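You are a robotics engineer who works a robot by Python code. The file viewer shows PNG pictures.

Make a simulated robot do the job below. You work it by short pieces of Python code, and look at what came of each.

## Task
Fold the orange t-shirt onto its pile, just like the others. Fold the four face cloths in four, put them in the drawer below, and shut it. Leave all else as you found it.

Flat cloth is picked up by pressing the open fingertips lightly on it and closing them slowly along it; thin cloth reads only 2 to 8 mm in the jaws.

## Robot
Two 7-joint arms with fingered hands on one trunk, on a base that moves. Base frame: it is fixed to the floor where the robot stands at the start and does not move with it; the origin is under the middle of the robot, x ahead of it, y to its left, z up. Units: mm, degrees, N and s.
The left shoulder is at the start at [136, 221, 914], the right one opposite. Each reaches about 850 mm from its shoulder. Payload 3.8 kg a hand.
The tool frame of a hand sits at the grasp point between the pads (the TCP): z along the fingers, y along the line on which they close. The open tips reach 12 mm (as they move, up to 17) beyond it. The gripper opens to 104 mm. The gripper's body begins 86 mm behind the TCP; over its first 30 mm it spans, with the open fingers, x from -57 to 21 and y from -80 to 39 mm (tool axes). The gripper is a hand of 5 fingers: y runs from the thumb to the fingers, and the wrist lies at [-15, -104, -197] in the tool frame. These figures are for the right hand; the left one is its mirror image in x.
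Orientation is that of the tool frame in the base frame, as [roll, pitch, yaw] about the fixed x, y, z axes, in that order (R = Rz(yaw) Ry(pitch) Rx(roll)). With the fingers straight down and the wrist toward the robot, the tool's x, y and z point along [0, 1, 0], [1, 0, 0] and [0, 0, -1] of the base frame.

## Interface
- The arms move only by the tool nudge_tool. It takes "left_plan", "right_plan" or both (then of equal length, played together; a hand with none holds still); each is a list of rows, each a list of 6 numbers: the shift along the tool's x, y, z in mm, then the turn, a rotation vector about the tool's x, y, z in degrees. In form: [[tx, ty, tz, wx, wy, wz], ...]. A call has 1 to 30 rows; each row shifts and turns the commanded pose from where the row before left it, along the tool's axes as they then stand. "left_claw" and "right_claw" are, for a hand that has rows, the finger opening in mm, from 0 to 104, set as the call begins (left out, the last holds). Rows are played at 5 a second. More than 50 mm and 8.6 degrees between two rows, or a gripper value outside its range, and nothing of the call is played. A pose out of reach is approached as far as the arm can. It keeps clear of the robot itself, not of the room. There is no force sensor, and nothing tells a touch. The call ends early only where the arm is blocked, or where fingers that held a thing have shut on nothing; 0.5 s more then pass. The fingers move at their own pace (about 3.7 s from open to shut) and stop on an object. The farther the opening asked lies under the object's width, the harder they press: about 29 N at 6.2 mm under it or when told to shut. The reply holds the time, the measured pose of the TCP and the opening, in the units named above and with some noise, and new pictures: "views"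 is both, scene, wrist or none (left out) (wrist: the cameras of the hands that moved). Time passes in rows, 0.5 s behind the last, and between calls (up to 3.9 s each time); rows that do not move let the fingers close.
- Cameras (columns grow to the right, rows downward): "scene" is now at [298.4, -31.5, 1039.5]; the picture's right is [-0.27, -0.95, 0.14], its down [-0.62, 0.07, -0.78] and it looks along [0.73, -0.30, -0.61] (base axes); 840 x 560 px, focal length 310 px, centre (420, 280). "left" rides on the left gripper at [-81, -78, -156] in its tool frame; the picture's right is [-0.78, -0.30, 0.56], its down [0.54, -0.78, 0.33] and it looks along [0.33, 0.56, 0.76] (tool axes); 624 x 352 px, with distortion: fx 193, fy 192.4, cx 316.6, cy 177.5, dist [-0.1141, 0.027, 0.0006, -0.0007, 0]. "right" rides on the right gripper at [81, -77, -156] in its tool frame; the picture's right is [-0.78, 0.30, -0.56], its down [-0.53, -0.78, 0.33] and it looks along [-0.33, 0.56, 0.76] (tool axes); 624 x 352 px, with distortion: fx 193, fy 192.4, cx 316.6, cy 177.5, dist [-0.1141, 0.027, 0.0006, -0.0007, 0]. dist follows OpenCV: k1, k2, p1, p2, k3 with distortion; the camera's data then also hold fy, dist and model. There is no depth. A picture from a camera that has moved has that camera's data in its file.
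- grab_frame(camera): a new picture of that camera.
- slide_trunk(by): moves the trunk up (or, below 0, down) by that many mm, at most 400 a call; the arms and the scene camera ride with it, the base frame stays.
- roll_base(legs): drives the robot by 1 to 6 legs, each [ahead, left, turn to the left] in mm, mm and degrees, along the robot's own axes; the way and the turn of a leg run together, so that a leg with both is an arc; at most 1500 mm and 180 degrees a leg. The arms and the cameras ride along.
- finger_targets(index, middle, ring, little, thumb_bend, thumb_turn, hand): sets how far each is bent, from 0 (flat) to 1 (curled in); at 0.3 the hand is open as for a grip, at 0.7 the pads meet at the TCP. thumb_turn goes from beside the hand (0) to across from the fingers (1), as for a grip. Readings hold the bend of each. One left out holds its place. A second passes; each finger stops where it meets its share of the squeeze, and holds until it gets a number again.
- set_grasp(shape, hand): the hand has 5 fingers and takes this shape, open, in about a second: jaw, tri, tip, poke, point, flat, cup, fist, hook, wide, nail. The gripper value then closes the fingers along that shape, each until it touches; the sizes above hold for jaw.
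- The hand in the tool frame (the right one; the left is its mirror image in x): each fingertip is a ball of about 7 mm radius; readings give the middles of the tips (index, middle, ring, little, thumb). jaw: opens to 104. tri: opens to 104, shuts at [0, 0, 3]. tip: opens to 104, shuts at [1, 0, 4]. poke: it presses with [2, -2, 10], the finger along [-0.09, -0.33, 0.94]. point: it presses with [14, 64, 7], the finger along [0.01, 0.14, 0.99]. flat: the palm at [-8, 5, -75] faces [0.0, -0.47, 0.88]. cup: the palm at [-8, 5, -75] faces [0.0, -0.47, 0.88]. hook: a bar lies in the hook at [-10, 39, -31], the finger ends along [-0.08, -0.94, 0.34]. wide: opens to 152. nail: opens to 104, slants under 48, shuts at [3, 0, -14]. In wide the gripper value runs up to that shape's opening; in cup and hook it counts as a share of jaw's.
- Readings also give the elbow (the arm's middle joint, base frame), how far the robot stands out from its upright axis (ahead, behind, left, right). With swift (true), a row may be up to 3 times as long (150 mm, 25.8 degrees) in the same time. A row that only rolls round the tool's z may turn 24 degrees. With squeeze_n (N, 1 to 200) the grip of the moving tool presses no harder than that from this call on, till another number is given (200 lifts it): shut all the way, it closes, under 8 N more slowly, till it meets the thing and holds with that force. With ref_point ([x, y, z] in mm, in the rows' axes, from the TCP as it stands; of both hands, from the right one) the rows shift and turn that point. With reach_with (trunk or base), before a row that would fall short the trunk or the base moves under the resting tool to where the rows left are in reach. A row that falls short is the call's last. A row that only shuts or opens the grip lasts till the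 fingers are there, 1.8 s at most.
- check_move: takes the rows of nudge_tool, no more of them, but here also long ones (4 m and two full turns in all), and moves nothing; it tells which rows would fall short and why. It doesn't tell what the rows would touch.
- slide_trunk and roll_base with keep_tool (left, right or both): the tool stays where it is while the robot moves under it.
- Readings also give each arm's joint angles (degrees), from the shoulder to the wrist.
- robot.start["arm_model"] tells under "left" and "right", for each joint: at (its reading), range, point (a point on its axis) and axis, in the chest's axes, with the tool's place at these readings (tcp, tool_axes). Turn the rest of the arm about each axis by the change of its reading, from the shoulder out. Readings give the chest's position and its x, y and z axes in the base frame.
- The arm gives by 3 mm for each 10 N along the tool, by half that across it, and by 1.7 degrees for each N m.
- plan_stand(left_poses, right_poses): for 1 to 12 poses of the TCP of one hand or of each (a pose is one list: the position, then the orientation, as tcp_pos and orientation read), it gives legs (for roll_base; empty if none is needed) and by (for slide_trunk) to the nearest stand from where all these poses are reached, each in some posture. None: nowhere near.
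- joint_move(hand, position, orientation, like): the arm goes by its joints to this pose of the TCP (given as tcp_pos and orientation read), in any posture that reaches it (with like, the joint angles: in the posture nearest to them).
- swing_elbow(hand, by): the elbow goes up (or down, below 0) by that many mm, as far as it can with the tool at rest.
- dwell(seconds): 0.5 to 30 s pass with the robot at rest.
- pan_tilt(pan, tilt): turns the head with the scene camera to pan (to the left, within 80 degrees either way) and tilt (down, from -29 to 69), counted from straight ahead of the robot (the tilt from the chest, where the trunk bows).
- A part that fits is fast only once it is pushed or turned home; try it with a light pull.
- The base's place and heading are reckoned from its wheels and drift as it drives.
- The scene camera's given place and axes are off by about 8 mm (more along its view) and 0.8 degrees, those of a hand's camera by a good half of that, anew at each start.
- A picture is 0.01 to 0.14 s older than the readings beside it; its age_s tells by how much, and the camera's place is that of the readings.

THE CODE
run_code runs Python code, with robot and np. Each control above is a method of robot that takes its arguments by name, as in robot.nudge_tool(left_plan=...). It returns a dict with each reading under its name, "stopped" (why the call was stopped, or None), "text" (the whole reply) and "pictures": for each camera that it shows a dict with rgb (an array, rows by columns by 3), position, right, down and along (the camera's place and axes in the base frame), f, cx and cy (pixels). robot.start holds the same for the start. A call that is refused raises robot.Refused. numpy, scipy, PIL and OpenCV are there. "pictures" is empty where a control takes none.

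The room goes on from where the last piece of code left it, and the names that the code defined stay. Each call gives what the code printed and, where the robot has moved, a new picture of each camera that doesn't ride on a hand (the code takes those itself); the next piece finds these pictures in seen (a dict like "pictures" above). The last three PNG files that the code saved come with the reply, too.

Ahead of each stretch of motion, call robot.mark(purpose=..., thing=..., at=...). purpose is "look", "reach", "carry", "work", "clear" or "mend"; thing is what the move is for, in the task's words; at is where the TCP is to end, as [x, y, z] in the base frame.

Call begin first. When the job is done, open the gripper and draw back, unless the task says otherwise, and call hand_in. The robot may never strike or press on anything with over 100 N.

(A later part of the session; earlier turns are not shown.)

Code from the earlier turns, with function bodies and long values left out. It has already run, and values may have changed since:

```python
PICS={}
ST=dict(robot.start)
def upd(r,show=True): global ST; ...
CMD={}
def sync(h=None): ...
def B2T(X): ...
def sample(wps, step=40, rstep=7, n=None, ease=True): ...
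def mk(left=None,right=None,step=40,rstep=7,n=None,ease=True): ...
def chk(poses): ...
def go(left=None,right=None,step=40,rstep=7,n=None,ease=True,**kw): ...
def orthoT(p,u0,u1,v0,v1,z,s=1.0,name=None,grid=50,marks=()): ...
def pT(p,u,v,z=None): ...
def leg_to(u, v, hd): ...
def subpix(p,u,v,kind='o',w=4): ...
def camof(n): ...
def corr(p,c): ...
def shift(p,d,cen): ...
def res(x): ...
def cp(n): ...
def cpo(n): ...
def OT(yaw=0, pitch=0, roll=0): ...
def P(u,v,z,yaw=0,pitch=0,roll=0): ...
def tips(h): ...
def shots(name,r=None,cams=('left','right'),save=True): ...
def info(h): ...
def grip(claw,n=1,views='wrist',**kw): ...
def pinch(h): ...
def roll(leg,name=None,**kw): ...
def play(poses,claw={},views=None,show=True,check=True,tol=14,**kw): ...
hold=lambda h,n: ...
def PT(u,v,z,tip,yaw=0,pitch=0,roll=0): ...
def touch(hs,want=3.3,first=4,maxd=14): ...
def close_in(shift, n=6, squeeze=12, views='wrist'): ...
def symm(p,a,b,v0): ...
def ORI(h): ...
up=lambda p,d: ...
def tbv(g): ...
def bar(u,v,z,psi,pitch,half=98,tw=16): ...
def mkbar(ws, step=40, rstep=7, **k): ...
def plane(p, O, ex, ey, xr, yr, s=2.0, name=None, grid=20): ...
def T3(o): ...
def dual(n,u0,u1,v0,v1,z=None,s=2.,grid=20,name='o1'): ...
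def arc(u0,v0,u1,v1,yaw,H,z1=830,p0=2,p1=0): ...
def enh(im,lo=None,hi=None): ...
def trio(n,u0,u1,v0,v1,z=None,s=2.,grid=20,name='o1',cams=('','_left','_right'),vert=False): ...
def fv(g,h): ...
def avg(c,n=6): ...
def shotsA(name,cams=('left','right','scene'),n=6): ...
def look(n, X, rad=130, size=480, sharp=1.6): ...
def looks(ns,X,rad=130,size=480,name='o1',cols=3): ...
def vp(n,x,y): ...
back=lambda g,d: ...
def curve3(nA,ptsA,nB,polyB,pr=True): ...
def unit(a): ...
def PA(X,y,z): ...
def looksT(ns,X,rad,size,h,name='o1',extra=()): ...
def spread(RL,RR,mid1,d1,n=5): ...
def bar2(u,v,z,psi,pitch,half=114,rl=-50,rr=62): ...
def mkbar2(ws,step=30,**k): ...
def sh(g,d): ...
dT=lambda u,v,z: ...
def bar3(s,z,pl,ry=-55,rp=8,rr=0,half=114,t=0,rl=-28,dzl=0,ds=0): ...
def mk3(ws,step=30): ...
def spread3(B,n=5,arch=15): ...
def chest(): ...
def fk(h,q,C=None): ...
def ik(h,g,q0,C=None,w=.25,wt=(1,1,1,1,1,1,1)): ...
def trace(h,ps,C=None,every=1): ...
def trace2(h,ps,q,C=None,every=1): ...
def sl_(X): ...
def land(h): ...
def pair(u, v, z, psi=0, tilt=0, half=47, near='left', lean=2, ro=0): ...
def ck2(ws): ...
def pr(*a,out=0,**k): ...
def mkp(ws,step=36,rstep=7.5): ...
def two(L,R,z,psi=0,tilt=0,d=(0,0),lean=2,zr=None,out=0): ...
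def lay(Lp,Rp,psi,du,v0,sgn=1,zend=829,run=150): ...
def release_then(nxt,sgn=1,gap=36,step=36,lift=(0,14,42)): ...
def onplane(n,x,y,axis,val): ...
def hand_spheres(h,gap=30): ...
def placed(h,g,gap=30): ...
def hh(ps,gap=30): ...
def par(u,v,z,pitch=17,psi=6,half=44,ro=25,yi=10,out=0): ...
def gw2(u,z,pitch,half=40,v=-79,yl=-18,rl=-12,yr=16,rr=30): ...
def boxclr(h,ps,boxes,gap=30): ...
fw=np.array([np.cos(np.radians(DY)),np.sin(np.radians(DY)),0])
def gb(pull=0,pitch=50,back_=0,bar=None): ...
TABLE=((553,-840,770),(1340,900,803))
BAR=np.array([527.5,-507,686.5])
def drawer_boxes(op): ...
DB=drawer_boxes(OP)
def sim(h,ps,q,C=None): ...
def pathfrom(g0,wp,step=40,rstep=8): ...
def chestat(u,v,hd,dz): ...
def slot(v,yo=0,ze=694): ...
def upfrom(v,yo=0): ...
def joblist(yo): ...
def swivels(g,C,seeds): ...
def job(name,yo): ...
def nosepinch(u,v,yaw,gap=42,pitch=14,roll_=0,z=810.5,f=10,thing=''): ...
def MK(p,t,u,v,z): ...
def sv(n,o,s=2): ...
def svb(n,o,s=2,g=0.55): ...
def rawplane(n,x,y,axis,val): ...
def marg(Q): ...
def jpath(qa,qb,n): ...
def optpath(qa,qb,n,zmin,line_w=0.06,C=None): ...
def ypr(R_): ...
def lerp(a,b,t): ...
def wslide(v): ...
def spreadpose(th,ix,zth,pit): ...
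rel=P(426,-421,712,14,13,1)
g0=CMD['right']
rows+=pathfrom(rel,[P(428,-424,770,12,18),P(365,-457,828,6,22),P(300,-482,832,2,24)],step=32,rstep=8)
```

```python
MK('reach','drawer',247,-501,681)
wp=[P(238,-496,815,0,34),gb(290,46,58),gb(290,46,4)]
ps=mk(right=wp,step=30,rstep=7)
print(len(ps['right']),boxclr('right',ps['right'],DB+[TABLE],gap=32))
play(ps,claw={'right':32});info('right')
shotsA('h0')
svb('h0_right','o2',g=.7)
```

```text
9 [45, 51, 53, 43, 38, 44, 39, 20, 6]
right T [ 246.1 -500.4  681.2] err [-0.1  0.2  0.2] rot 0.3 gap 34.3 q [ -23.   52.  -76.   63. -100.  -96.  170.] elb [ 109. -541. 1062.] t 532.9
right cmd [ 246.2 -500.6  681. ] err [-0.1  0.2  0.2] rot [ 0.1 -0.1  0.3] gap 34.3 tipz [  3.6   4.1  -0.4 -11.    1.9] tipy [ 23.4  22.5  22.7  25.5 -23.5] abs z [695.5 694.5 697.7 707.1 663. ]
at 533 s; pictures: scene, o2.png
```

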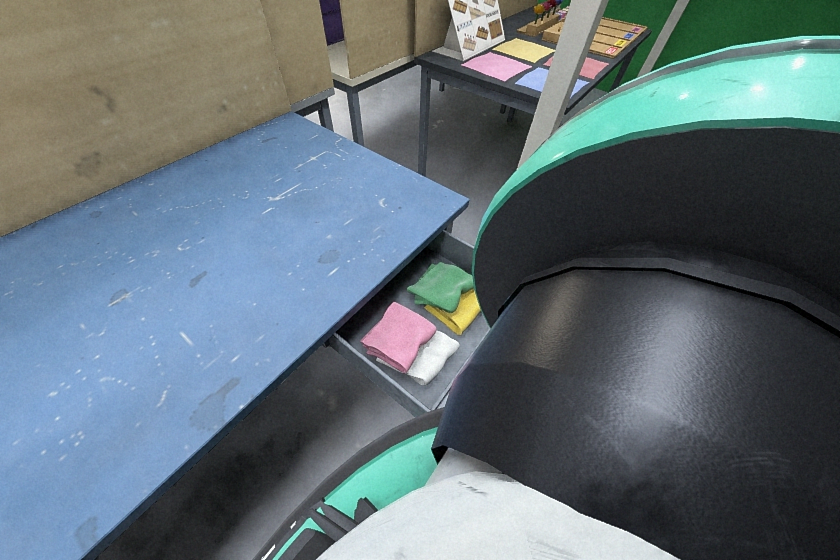

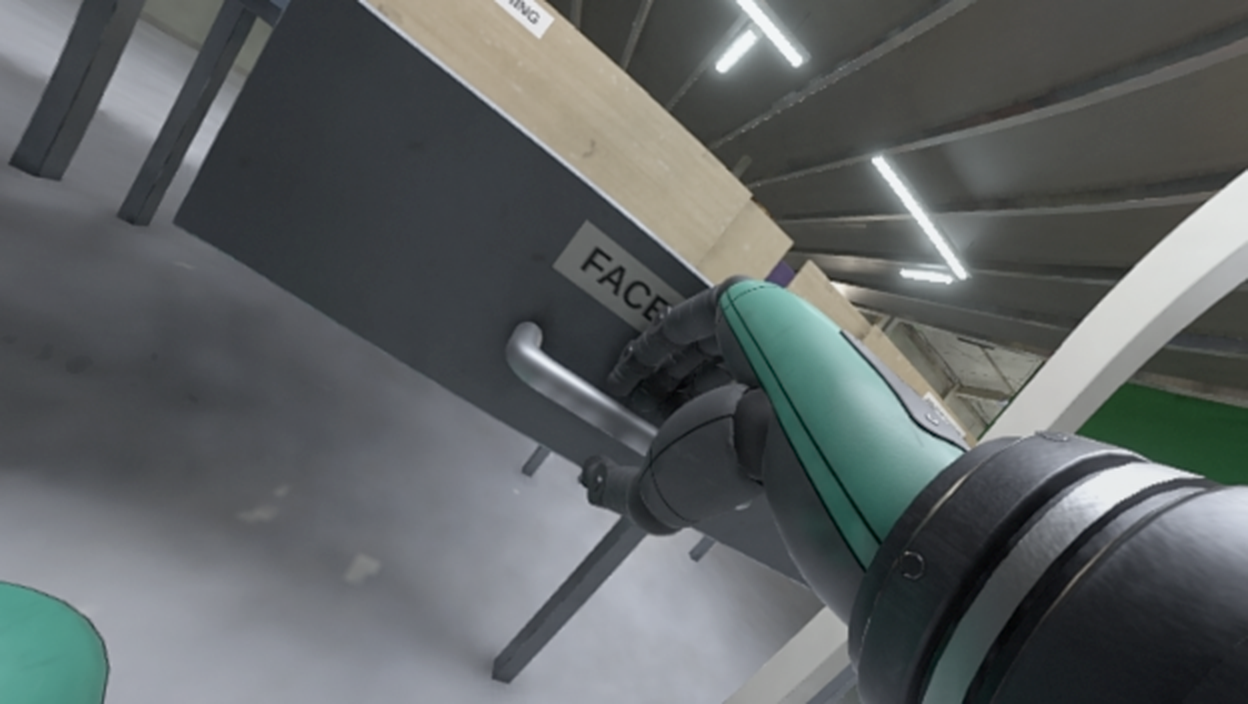

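```python
MK('work','drawer',539,-507,680)
grip({'right':0},squeeze_n=30,views=None);info('right')
ps=mk(right=[gb(22,46,4)],step=22)
print(len(ps['right']))
play(ps,tol=25);info('right')
shotsA('h1')
svb('h1_right','o2',g=.6); looks(['h1'],[540,-500,740],260,900,'o1',1)
```

```text
right cmd [ 246.2 -500.6  681. ] err [ 1.8 -0.2  0.5] rot [ 0.1 -0.1  0.1] gap 0.0 tipz [  4.3   1.7   1.1 -12.3   3. ] tipy [  3.9   1.3   2.    7.2 -11.6] abs z [681.3 681.3 682.2 695.2 671.1]
14
right T [ 505.6 -507.3  675.5] err [-8.4 -1.5 -5.5] rot 0.5 gap 0.1 q [  1.  54. -68.  68. -98. -65. 168.] elb [ 195. -551. 1052.] t 537.8
right cmd [ 514.1 -506.7  681. ] err [-8.4 -1.5 -5.5] rot [ 0.4  0.3 -0.1] gap 0.1 tipz [  2.8   0.2  -2.4 -12.9   0.8] tipy [-0.7 -2.  -3.7  5.7 -8.8] abs z [673.  673.9 674.5 688.5 668.7]
at 538 s; pictures: scene, o2.png, o1.png
```

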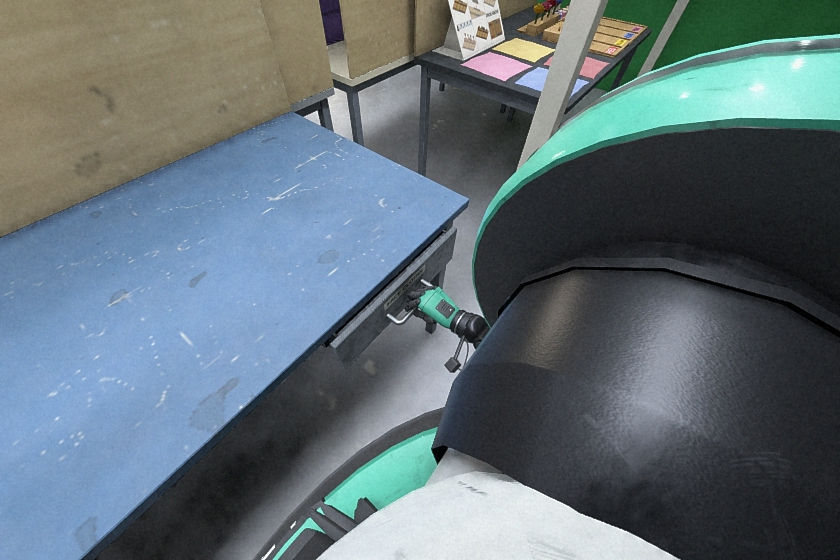

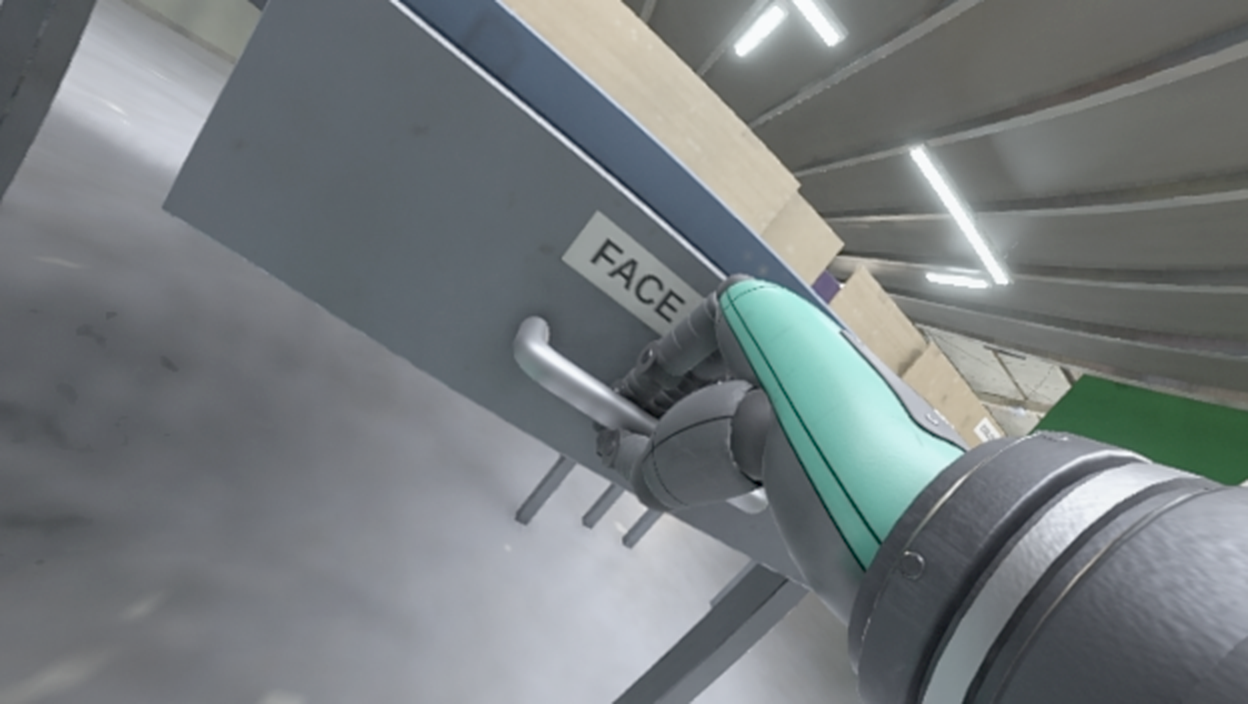

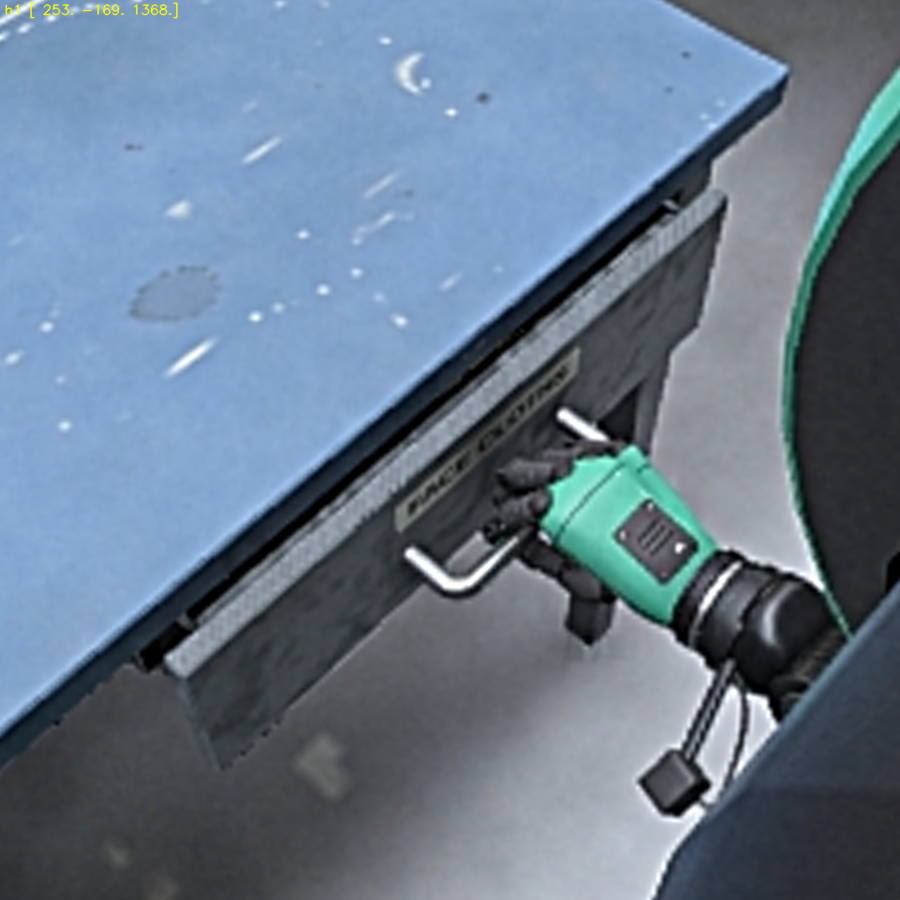

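```python
print([k for k in PICS if not k.endswith('left')][-75:])
def rr(n,x,y): return (cp(n),x,y)
print('post now',T3([vp('h1',410,550),rr('h1_right',537/2,328/2)]))
print('face top front-left',onplane('h1',183,680,2,766),'right',onplane('h1',728,200,2,766))
print('bar',rawplane('h1_right',575/2,393/2,2,686.5), 'h0:',rawplane('h0_right',575/2,395/2,2,686.5))
```

```text
['m6_right', 'm6', 'm7_right', 'm7', 'm8_right', 'm8', 'm9_right', 'm9', 'm10_right', 'm10', 'm11_right', 'm11', 'n0_right', 'n0', 'n1_right', 'n1', 'n2_right', 'n2', 'n3_right', 'n3', 'n4_right', 'n4', 'n5_right', 'n5', 'n6_right', 'n6', 'n7_right', 'n7', 'd0_right', 'd0', 'd1_right', 'd1', 'd2_right', 'd2', 'd3_right', 'd3', 'd4_right', 'd4', 'd5_right', 'd5', 'd6_right', 'd6', 'e0_right', 'e0', 'e1_right', 'e1', 's0', 'y1_right', 'y1', 'y2_right', 'y2', 'y3_right', 'y3', 'y4_right', 'y4', 'w0_right', 'w0', 'w1_right', 'w1', 'w2_right', 'w2', 'w3_right', 'w3', 'g0_right', 'g0', 'g2', 'p0a_right', 'p0a', 'p0_right', 'p0', 'p2', 'h0_right', 'h0', 'h1_right', 'h1']
post now (array([ 533.7, -455.8,  688. ]), [1.1, 1.1])
face top front-left [ 536.8 -295.2  766. ] right [ 520.9 -749.2  766. ]
bar [ 480.1 -474.   686.5] h0: [ 234.9 -472.   686.5]
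at 538 s; pictures: none, as the robot has not moved
```

```python
g=up(gb(-17,46,4),-3)
ps=mk(right=[g],step=9)
play(ps,tol=25);info('right')
shotsA('h2')
svb('h2_right','o2',g=.6); looks(['h2'],[540,-500,740],260,900,'o1',1)
```

```text
right T [ 544.5 -507.4  672. ] err [-8.6 -0.7 -6. ] rot 0.4 gap 0.0 q [   5.   51.  -68.   63. -100.  -60.  169.] elb [ 212. -541. 1042.] t 539.4
right cmd [ 553.1 -507.6  678. ] err [-8.6 -0.7 -6. ] rot [0.3 0.3 0. ] gap 0.0 tipz [  2.   -0.1  -2.4 -12.4   1.6] tipy [-2.1 -2.1 -3.7  5.2 -6.5] abs z [669.1 670.5 670.9 684.2 666.2]
at 539 s; pictures: scene, o2.png, o1.png
```

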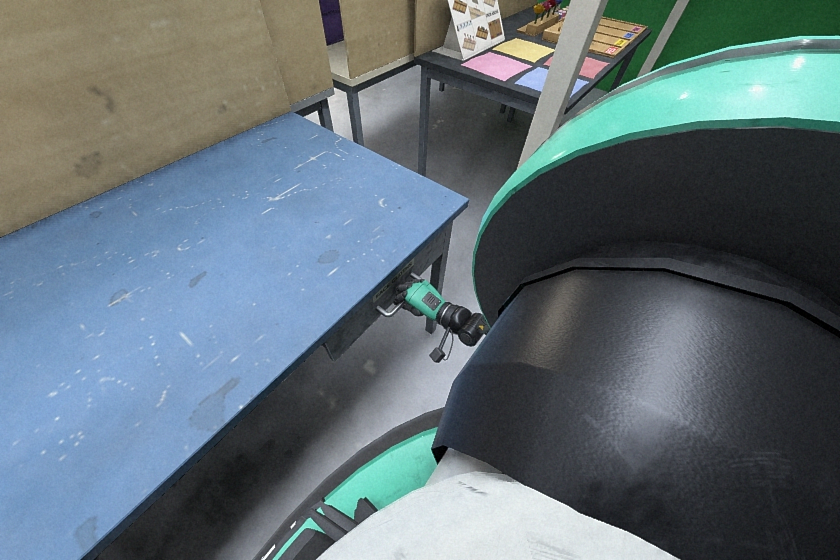

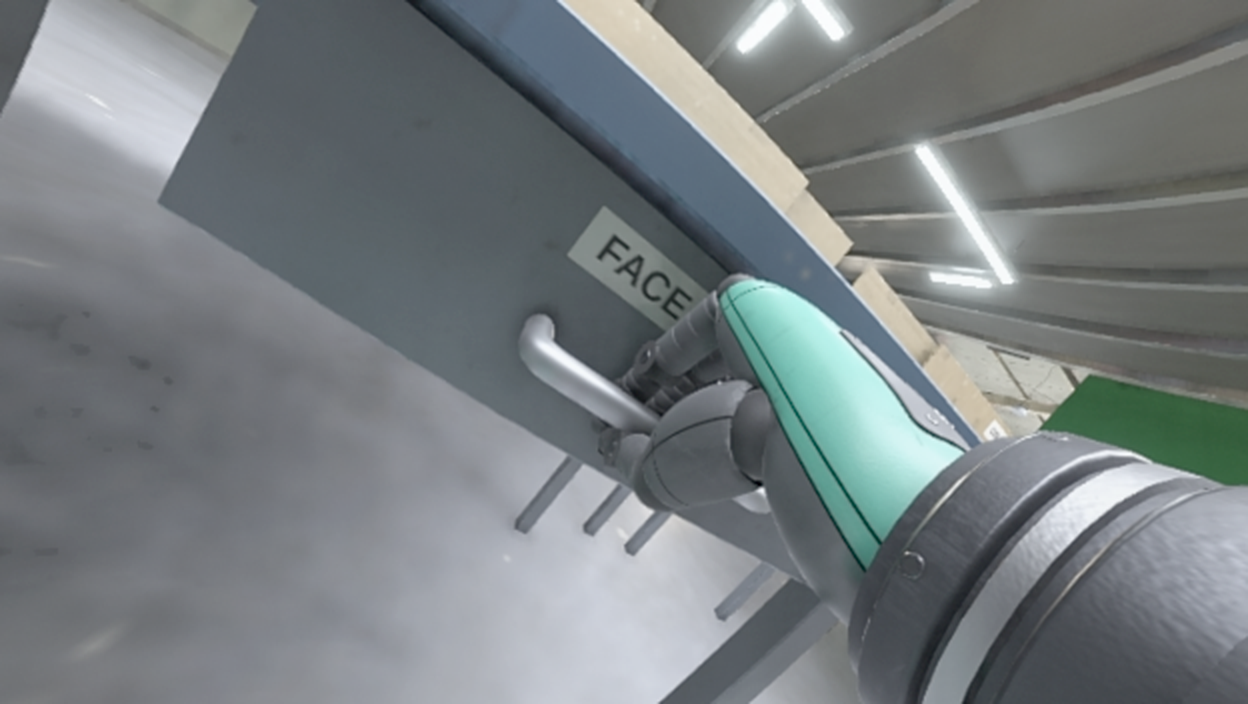

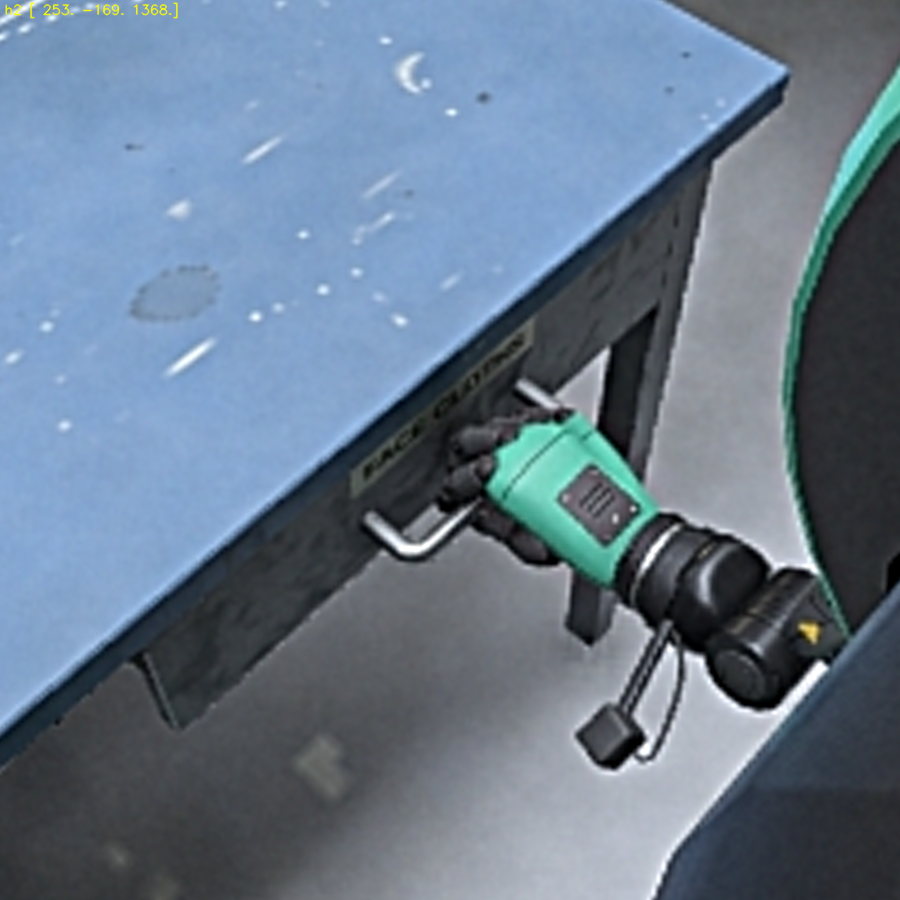

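```python
print('post now',T3([vp('h2',368,515),rr('h2_right',541/2,325/2)]))
looks(['h2','h2_right','d1','d1_right','d2','d2_right'],[568,-420,700],200,620,'o1',2)
```

```text
post now (array([ 569.1, -456.8,  688. ]), [1.7, 1.7])
at 539 s; pictures: o1.png
```

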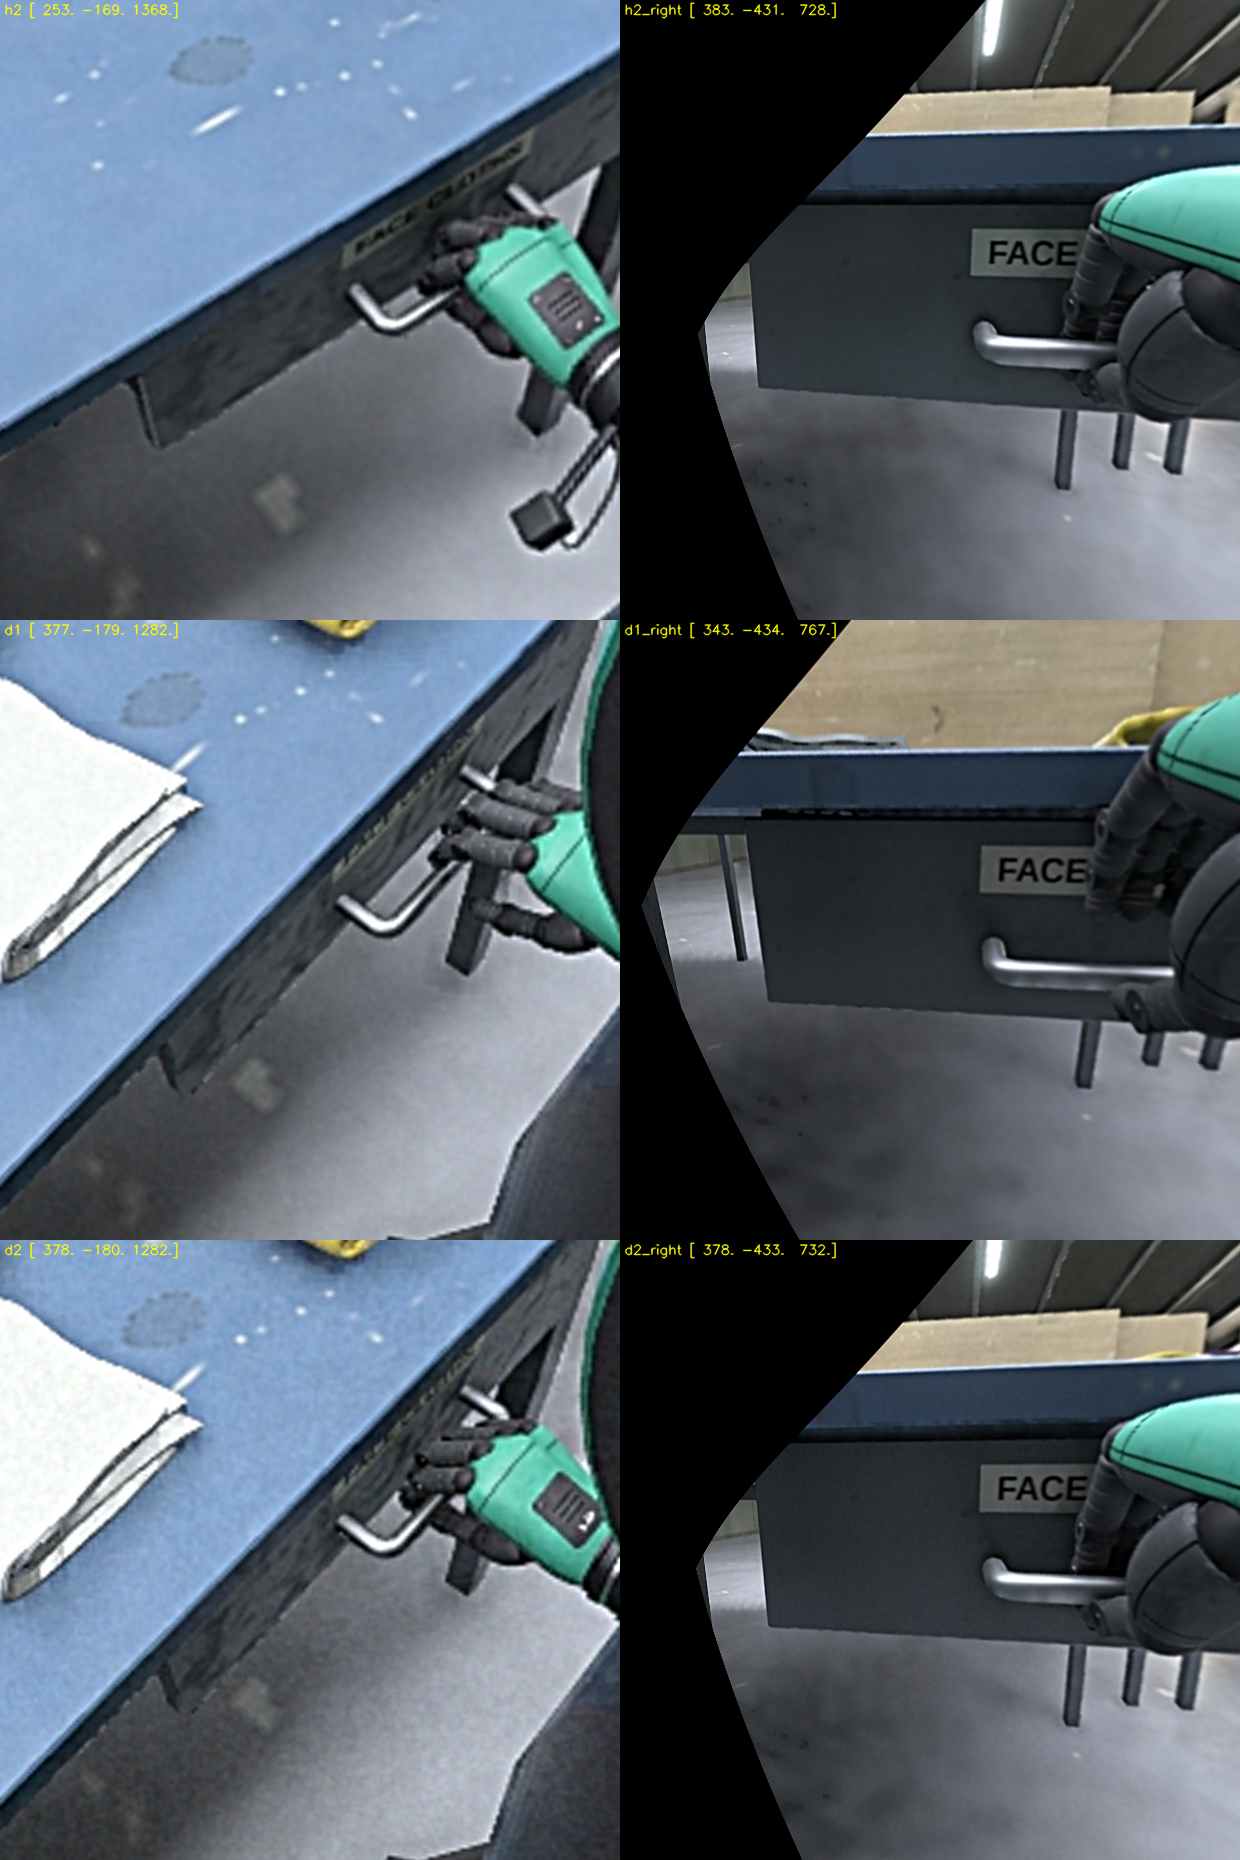

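```python
g=up(gb(-21,46,4),-4)
play({'right':[lerp(CMD['right'],g,.5),g]},tol=25,show=False,check=False);info('right');print(B2T(ST['right_tcp_pos']).round(1))
shotsA('h3')
import cv2
a=PICS['h2']['rgb'].astype(np.float32).mean(2);b=PICS['h3']['rgb'].astype(np.float32).mean(2)
for nm,(x0,x1,y0,y1) in {'handle':(370,394,298,320),'corner':(320,352,338,364),'table':(310,345,245,275)}.items():
    W=np.eye(2,3,dtype=np.float32)
    cc,W=cv2.findTransformECC(a[y0:y1,x0:x1],b[y0:y1,x0:x1],W,cv2.MOTION_TRANSLATION,(3,100,1e-6),None,1)
    print(nm,W[:,2].round(2),round(cc,3))
```

```text
right cmd [ 557.1 -507.7  677. ] err [-8.2 -0.7 -6.7] rot [ 0.2  0.2 -0.1] gap 0.0 tipz [  3.   -0.1  -2.4 -12.4   1.6] tipy [-1.8 -2.1 -3.7  5.2 -6.5] abs z [666.9 668.8 669.3 682.6 664.5]
[ 548.8 -507.4  670.3]
handle [0.15 0.04] 0.987
corner [0.23 0.05] 0.962
table [0.21 0.06] 0.841
at 540 s; pictures: scene
```

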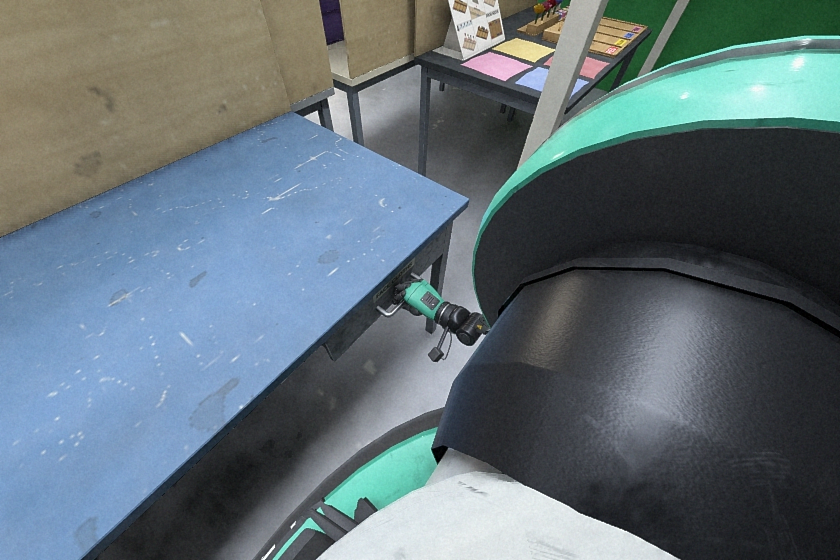

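```python
print('before',T3([vp('d2',340,280),vp('d2_right',370,328)]),T3([vp('d2',188,470),vp('d2_right',149,386)]))
print('now   ',T3([vp('h2',353,288),vp('h2_right',366,330)]),T3([vp('h2',163,447),vp('h2_right',139,387)]))
print('table spot',onplane('d2',240,99,2,803),onplane('h2',280,91,2,803))
```

```text
before (array([ 570.3, -457.6,  687.1]), [1.9, 1.9]) (array([ 576.1, -301.7,  640.5]), [0.0, 0.0])
now    (array([ 569. , -457.2,  687. ]), [0.7, 0.7]) (array([ 571.1, -299.8,  643.6]), [1.2, 1.2])
table spot [ 654.8 -462.9  803. ] [ 652.8 -464.5  803. ]
at 540 s; pictures: none, as the robot has not moved
```

```python
MK('clear','drawer',420,-500,790)
g0=CMD['right'];g1=gb(-2,46,2)
rows=[lerp(g0,g1,t) for t in (.4,.75,1,1,1,1,1)]
play({'right':rows},claw={'right':32},show=False,check=False);info('right')
ps=mk(right=[gb(0,46,45)],step=22)
ps2=pathfrom(ps['right'][-1],[gb(45,42,115)],step=35)
play({'right':pathfrom(CMD['right'],[gb(0,46,40)],step=20)[:]},show=False) if False else None
allps=pathfrom(CMD['right'],[gb(0,46,42),gb(40,42,120)],step=26)
print([B2T(p[0]).round() for p in allps], boxclr('right',allps,drawer_boxes(0)[:1]+[TABLE],gap=32))
k=3
play({'right':allps[:k]},show=False,tol=40) if False else None
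play({'right':allps});info('right')
shotsA('f0')
svb('f0_right','o2',g=.7); svb('f0_left','o3',g=1); looks(['f0'],[540,-500,740],260,900,'o1',1)
```

```text
right cmd [ 539.5 -507.3  679.6] err [-4.1 -1.  -0.4] rot [-0.2 -0.   0.1] gap 32.1 tipz [  4.3   3.3   0.2 -11.9   3.3] tipy [ 22.5  23.4  24.1  25.5 -24.6] abs z [692.5 693.8 696.4 705.8 659.2]
[array([ 532., -507.,  687.]), array([ 518., -507.,  699.]), array([ 501., -506.,  714.]), array([ 482., -506.,  727.]), array([ 463., -506.,  740.]), array([ 444., -505.,  753.]), array([ 427., -505.,  762.]), array([ 418., -505.,  767.])] [9, 22, 35, 49, 64, 82, 98, 107]
right T [ 417.3 -504.5  766.8] err [-0.8 -0.1  0.2] rot 0.2 gap 32.3 q [-12.  78. -71. 100. -89. -74. 157.] elb [ 175. -610. 1157.] t 543.9
right cmd [ 418.1 -504.5  766.6] err [-0.8 -0.1  0.2] rot [-0.1 -0.  -0.1] gap 32.3 tipz [  4.3   4.    0.2 -11.9   3.3] tipy [ 22.5  23.6  24.1  25.5 -24.6] abs z [778.7 779.7 782.9 792.8 747.9]
at 544 s; pictures: scene, o2.png, o3.png, o1.png
```

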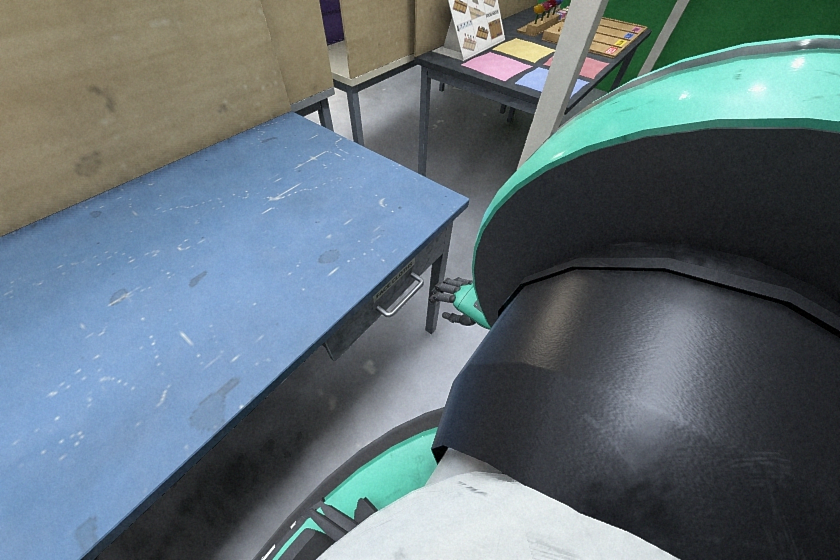

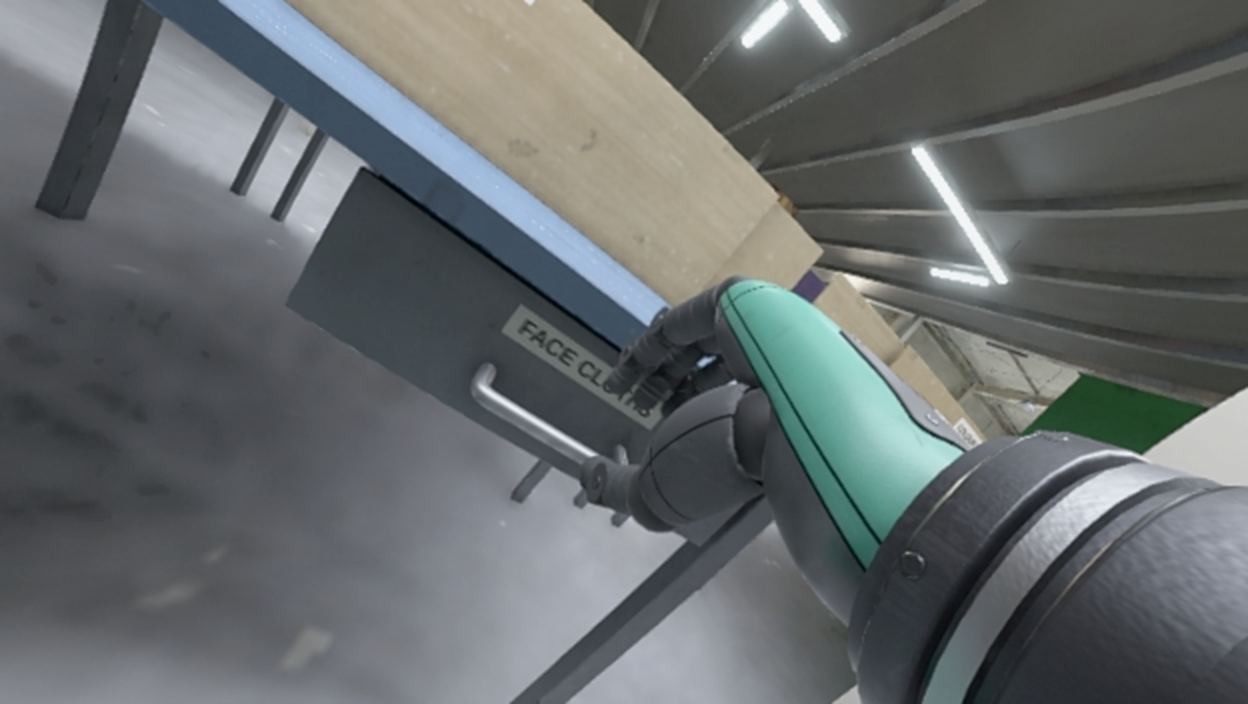

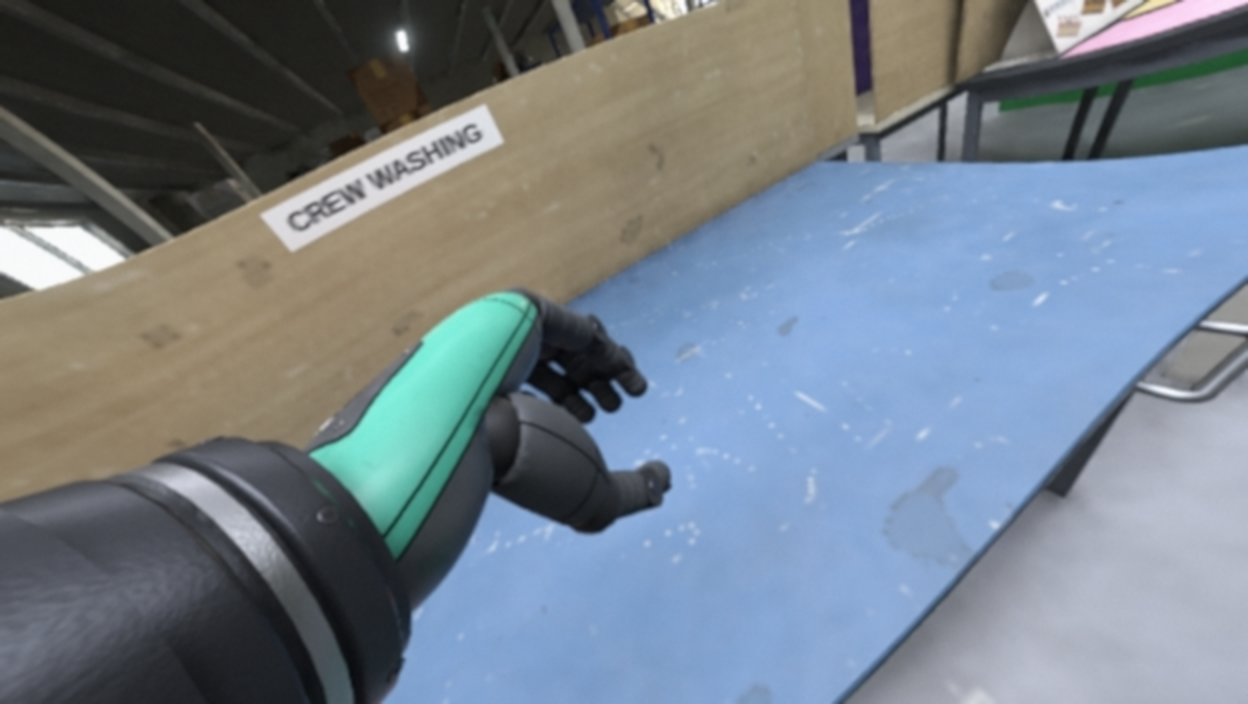

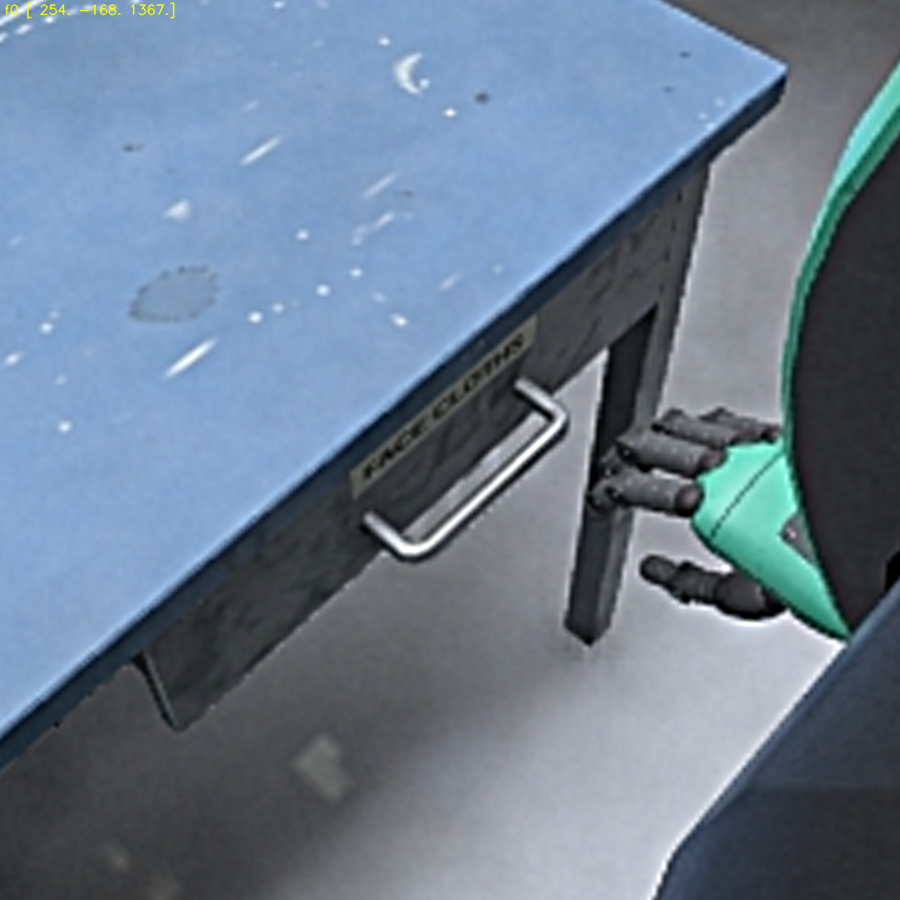

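```python
robot.mark(purpose='look',thing='orange t-shirt',at=[float(x) for x in ST['right_tcp_pos']])
r=upd(robot.pan_tilt(pan=30,tilt=38),False)
shotsA('f1',cams=('scene',))
sv('f1','o1',2)
```

```text
at 546 s; pictures: scene, o1.png
```

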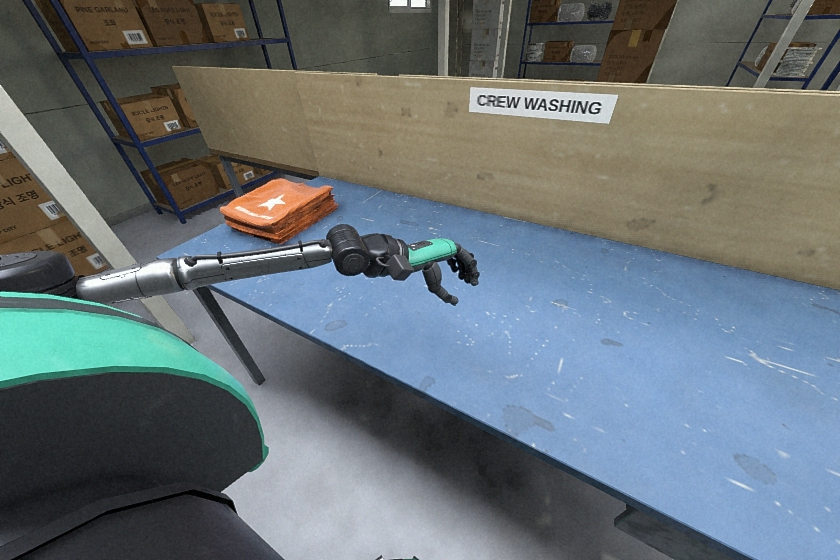

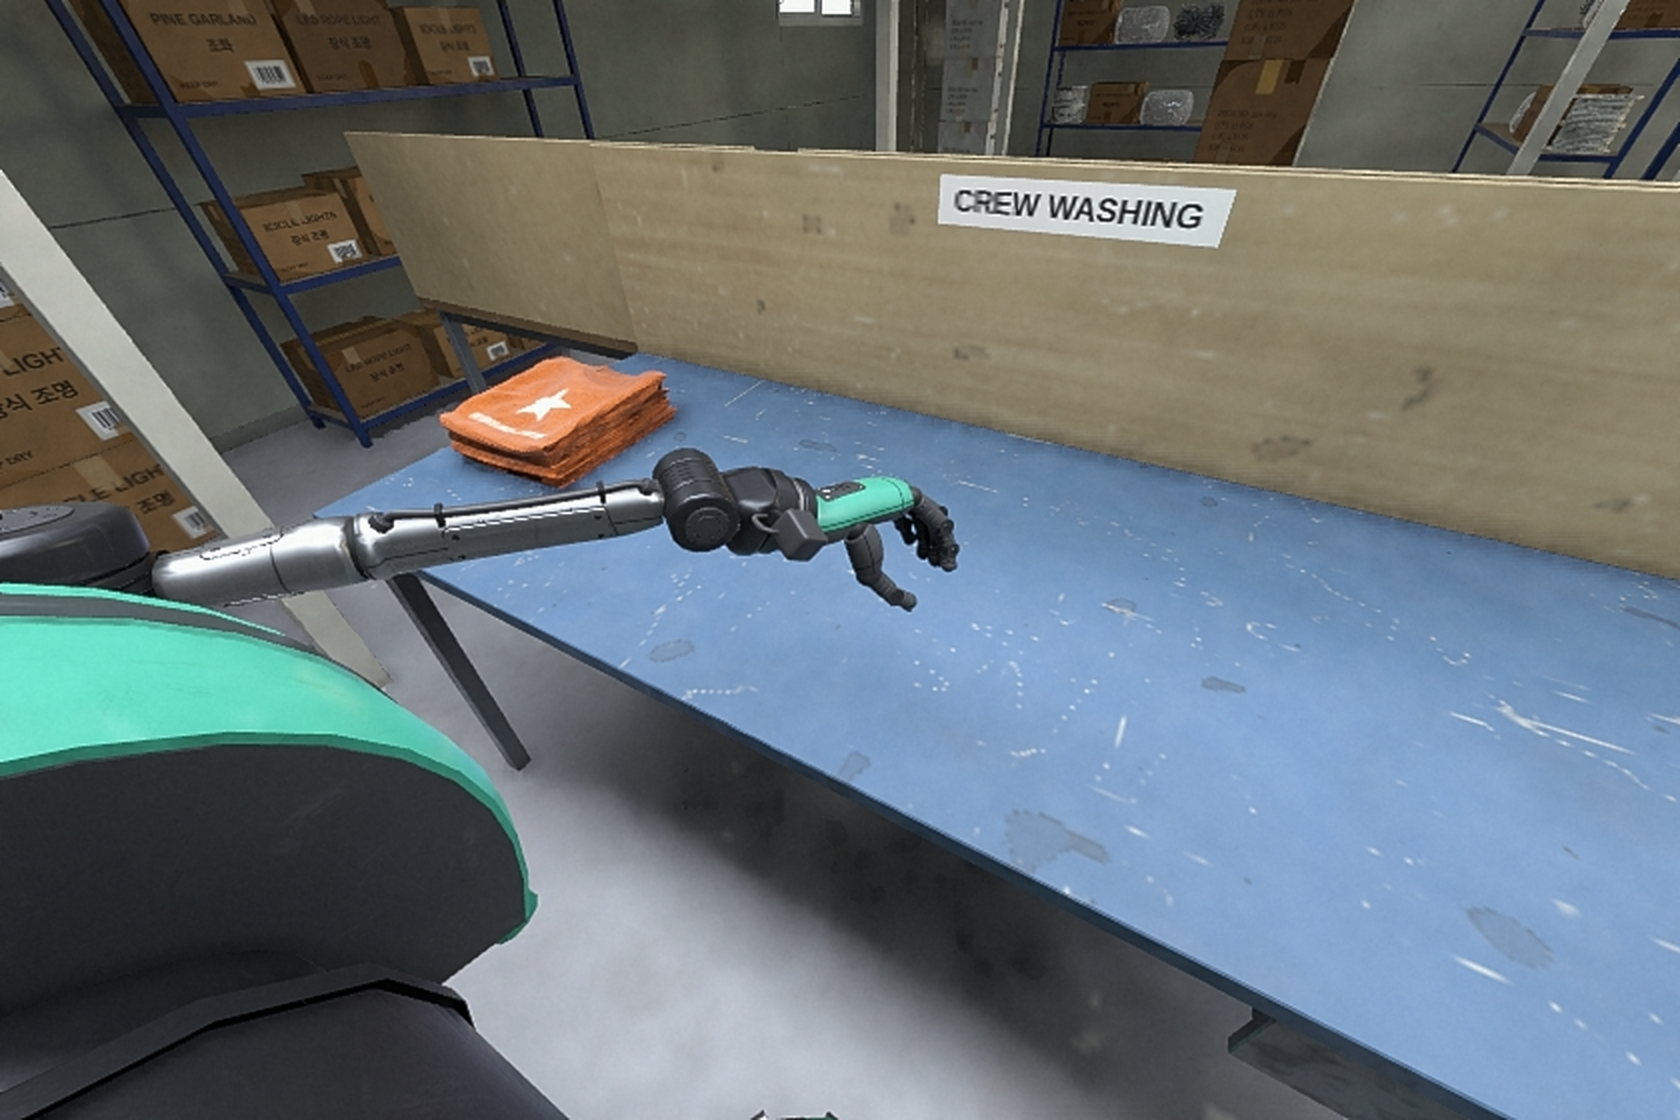

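Request:
hand_in()

```text
Handed in.
```

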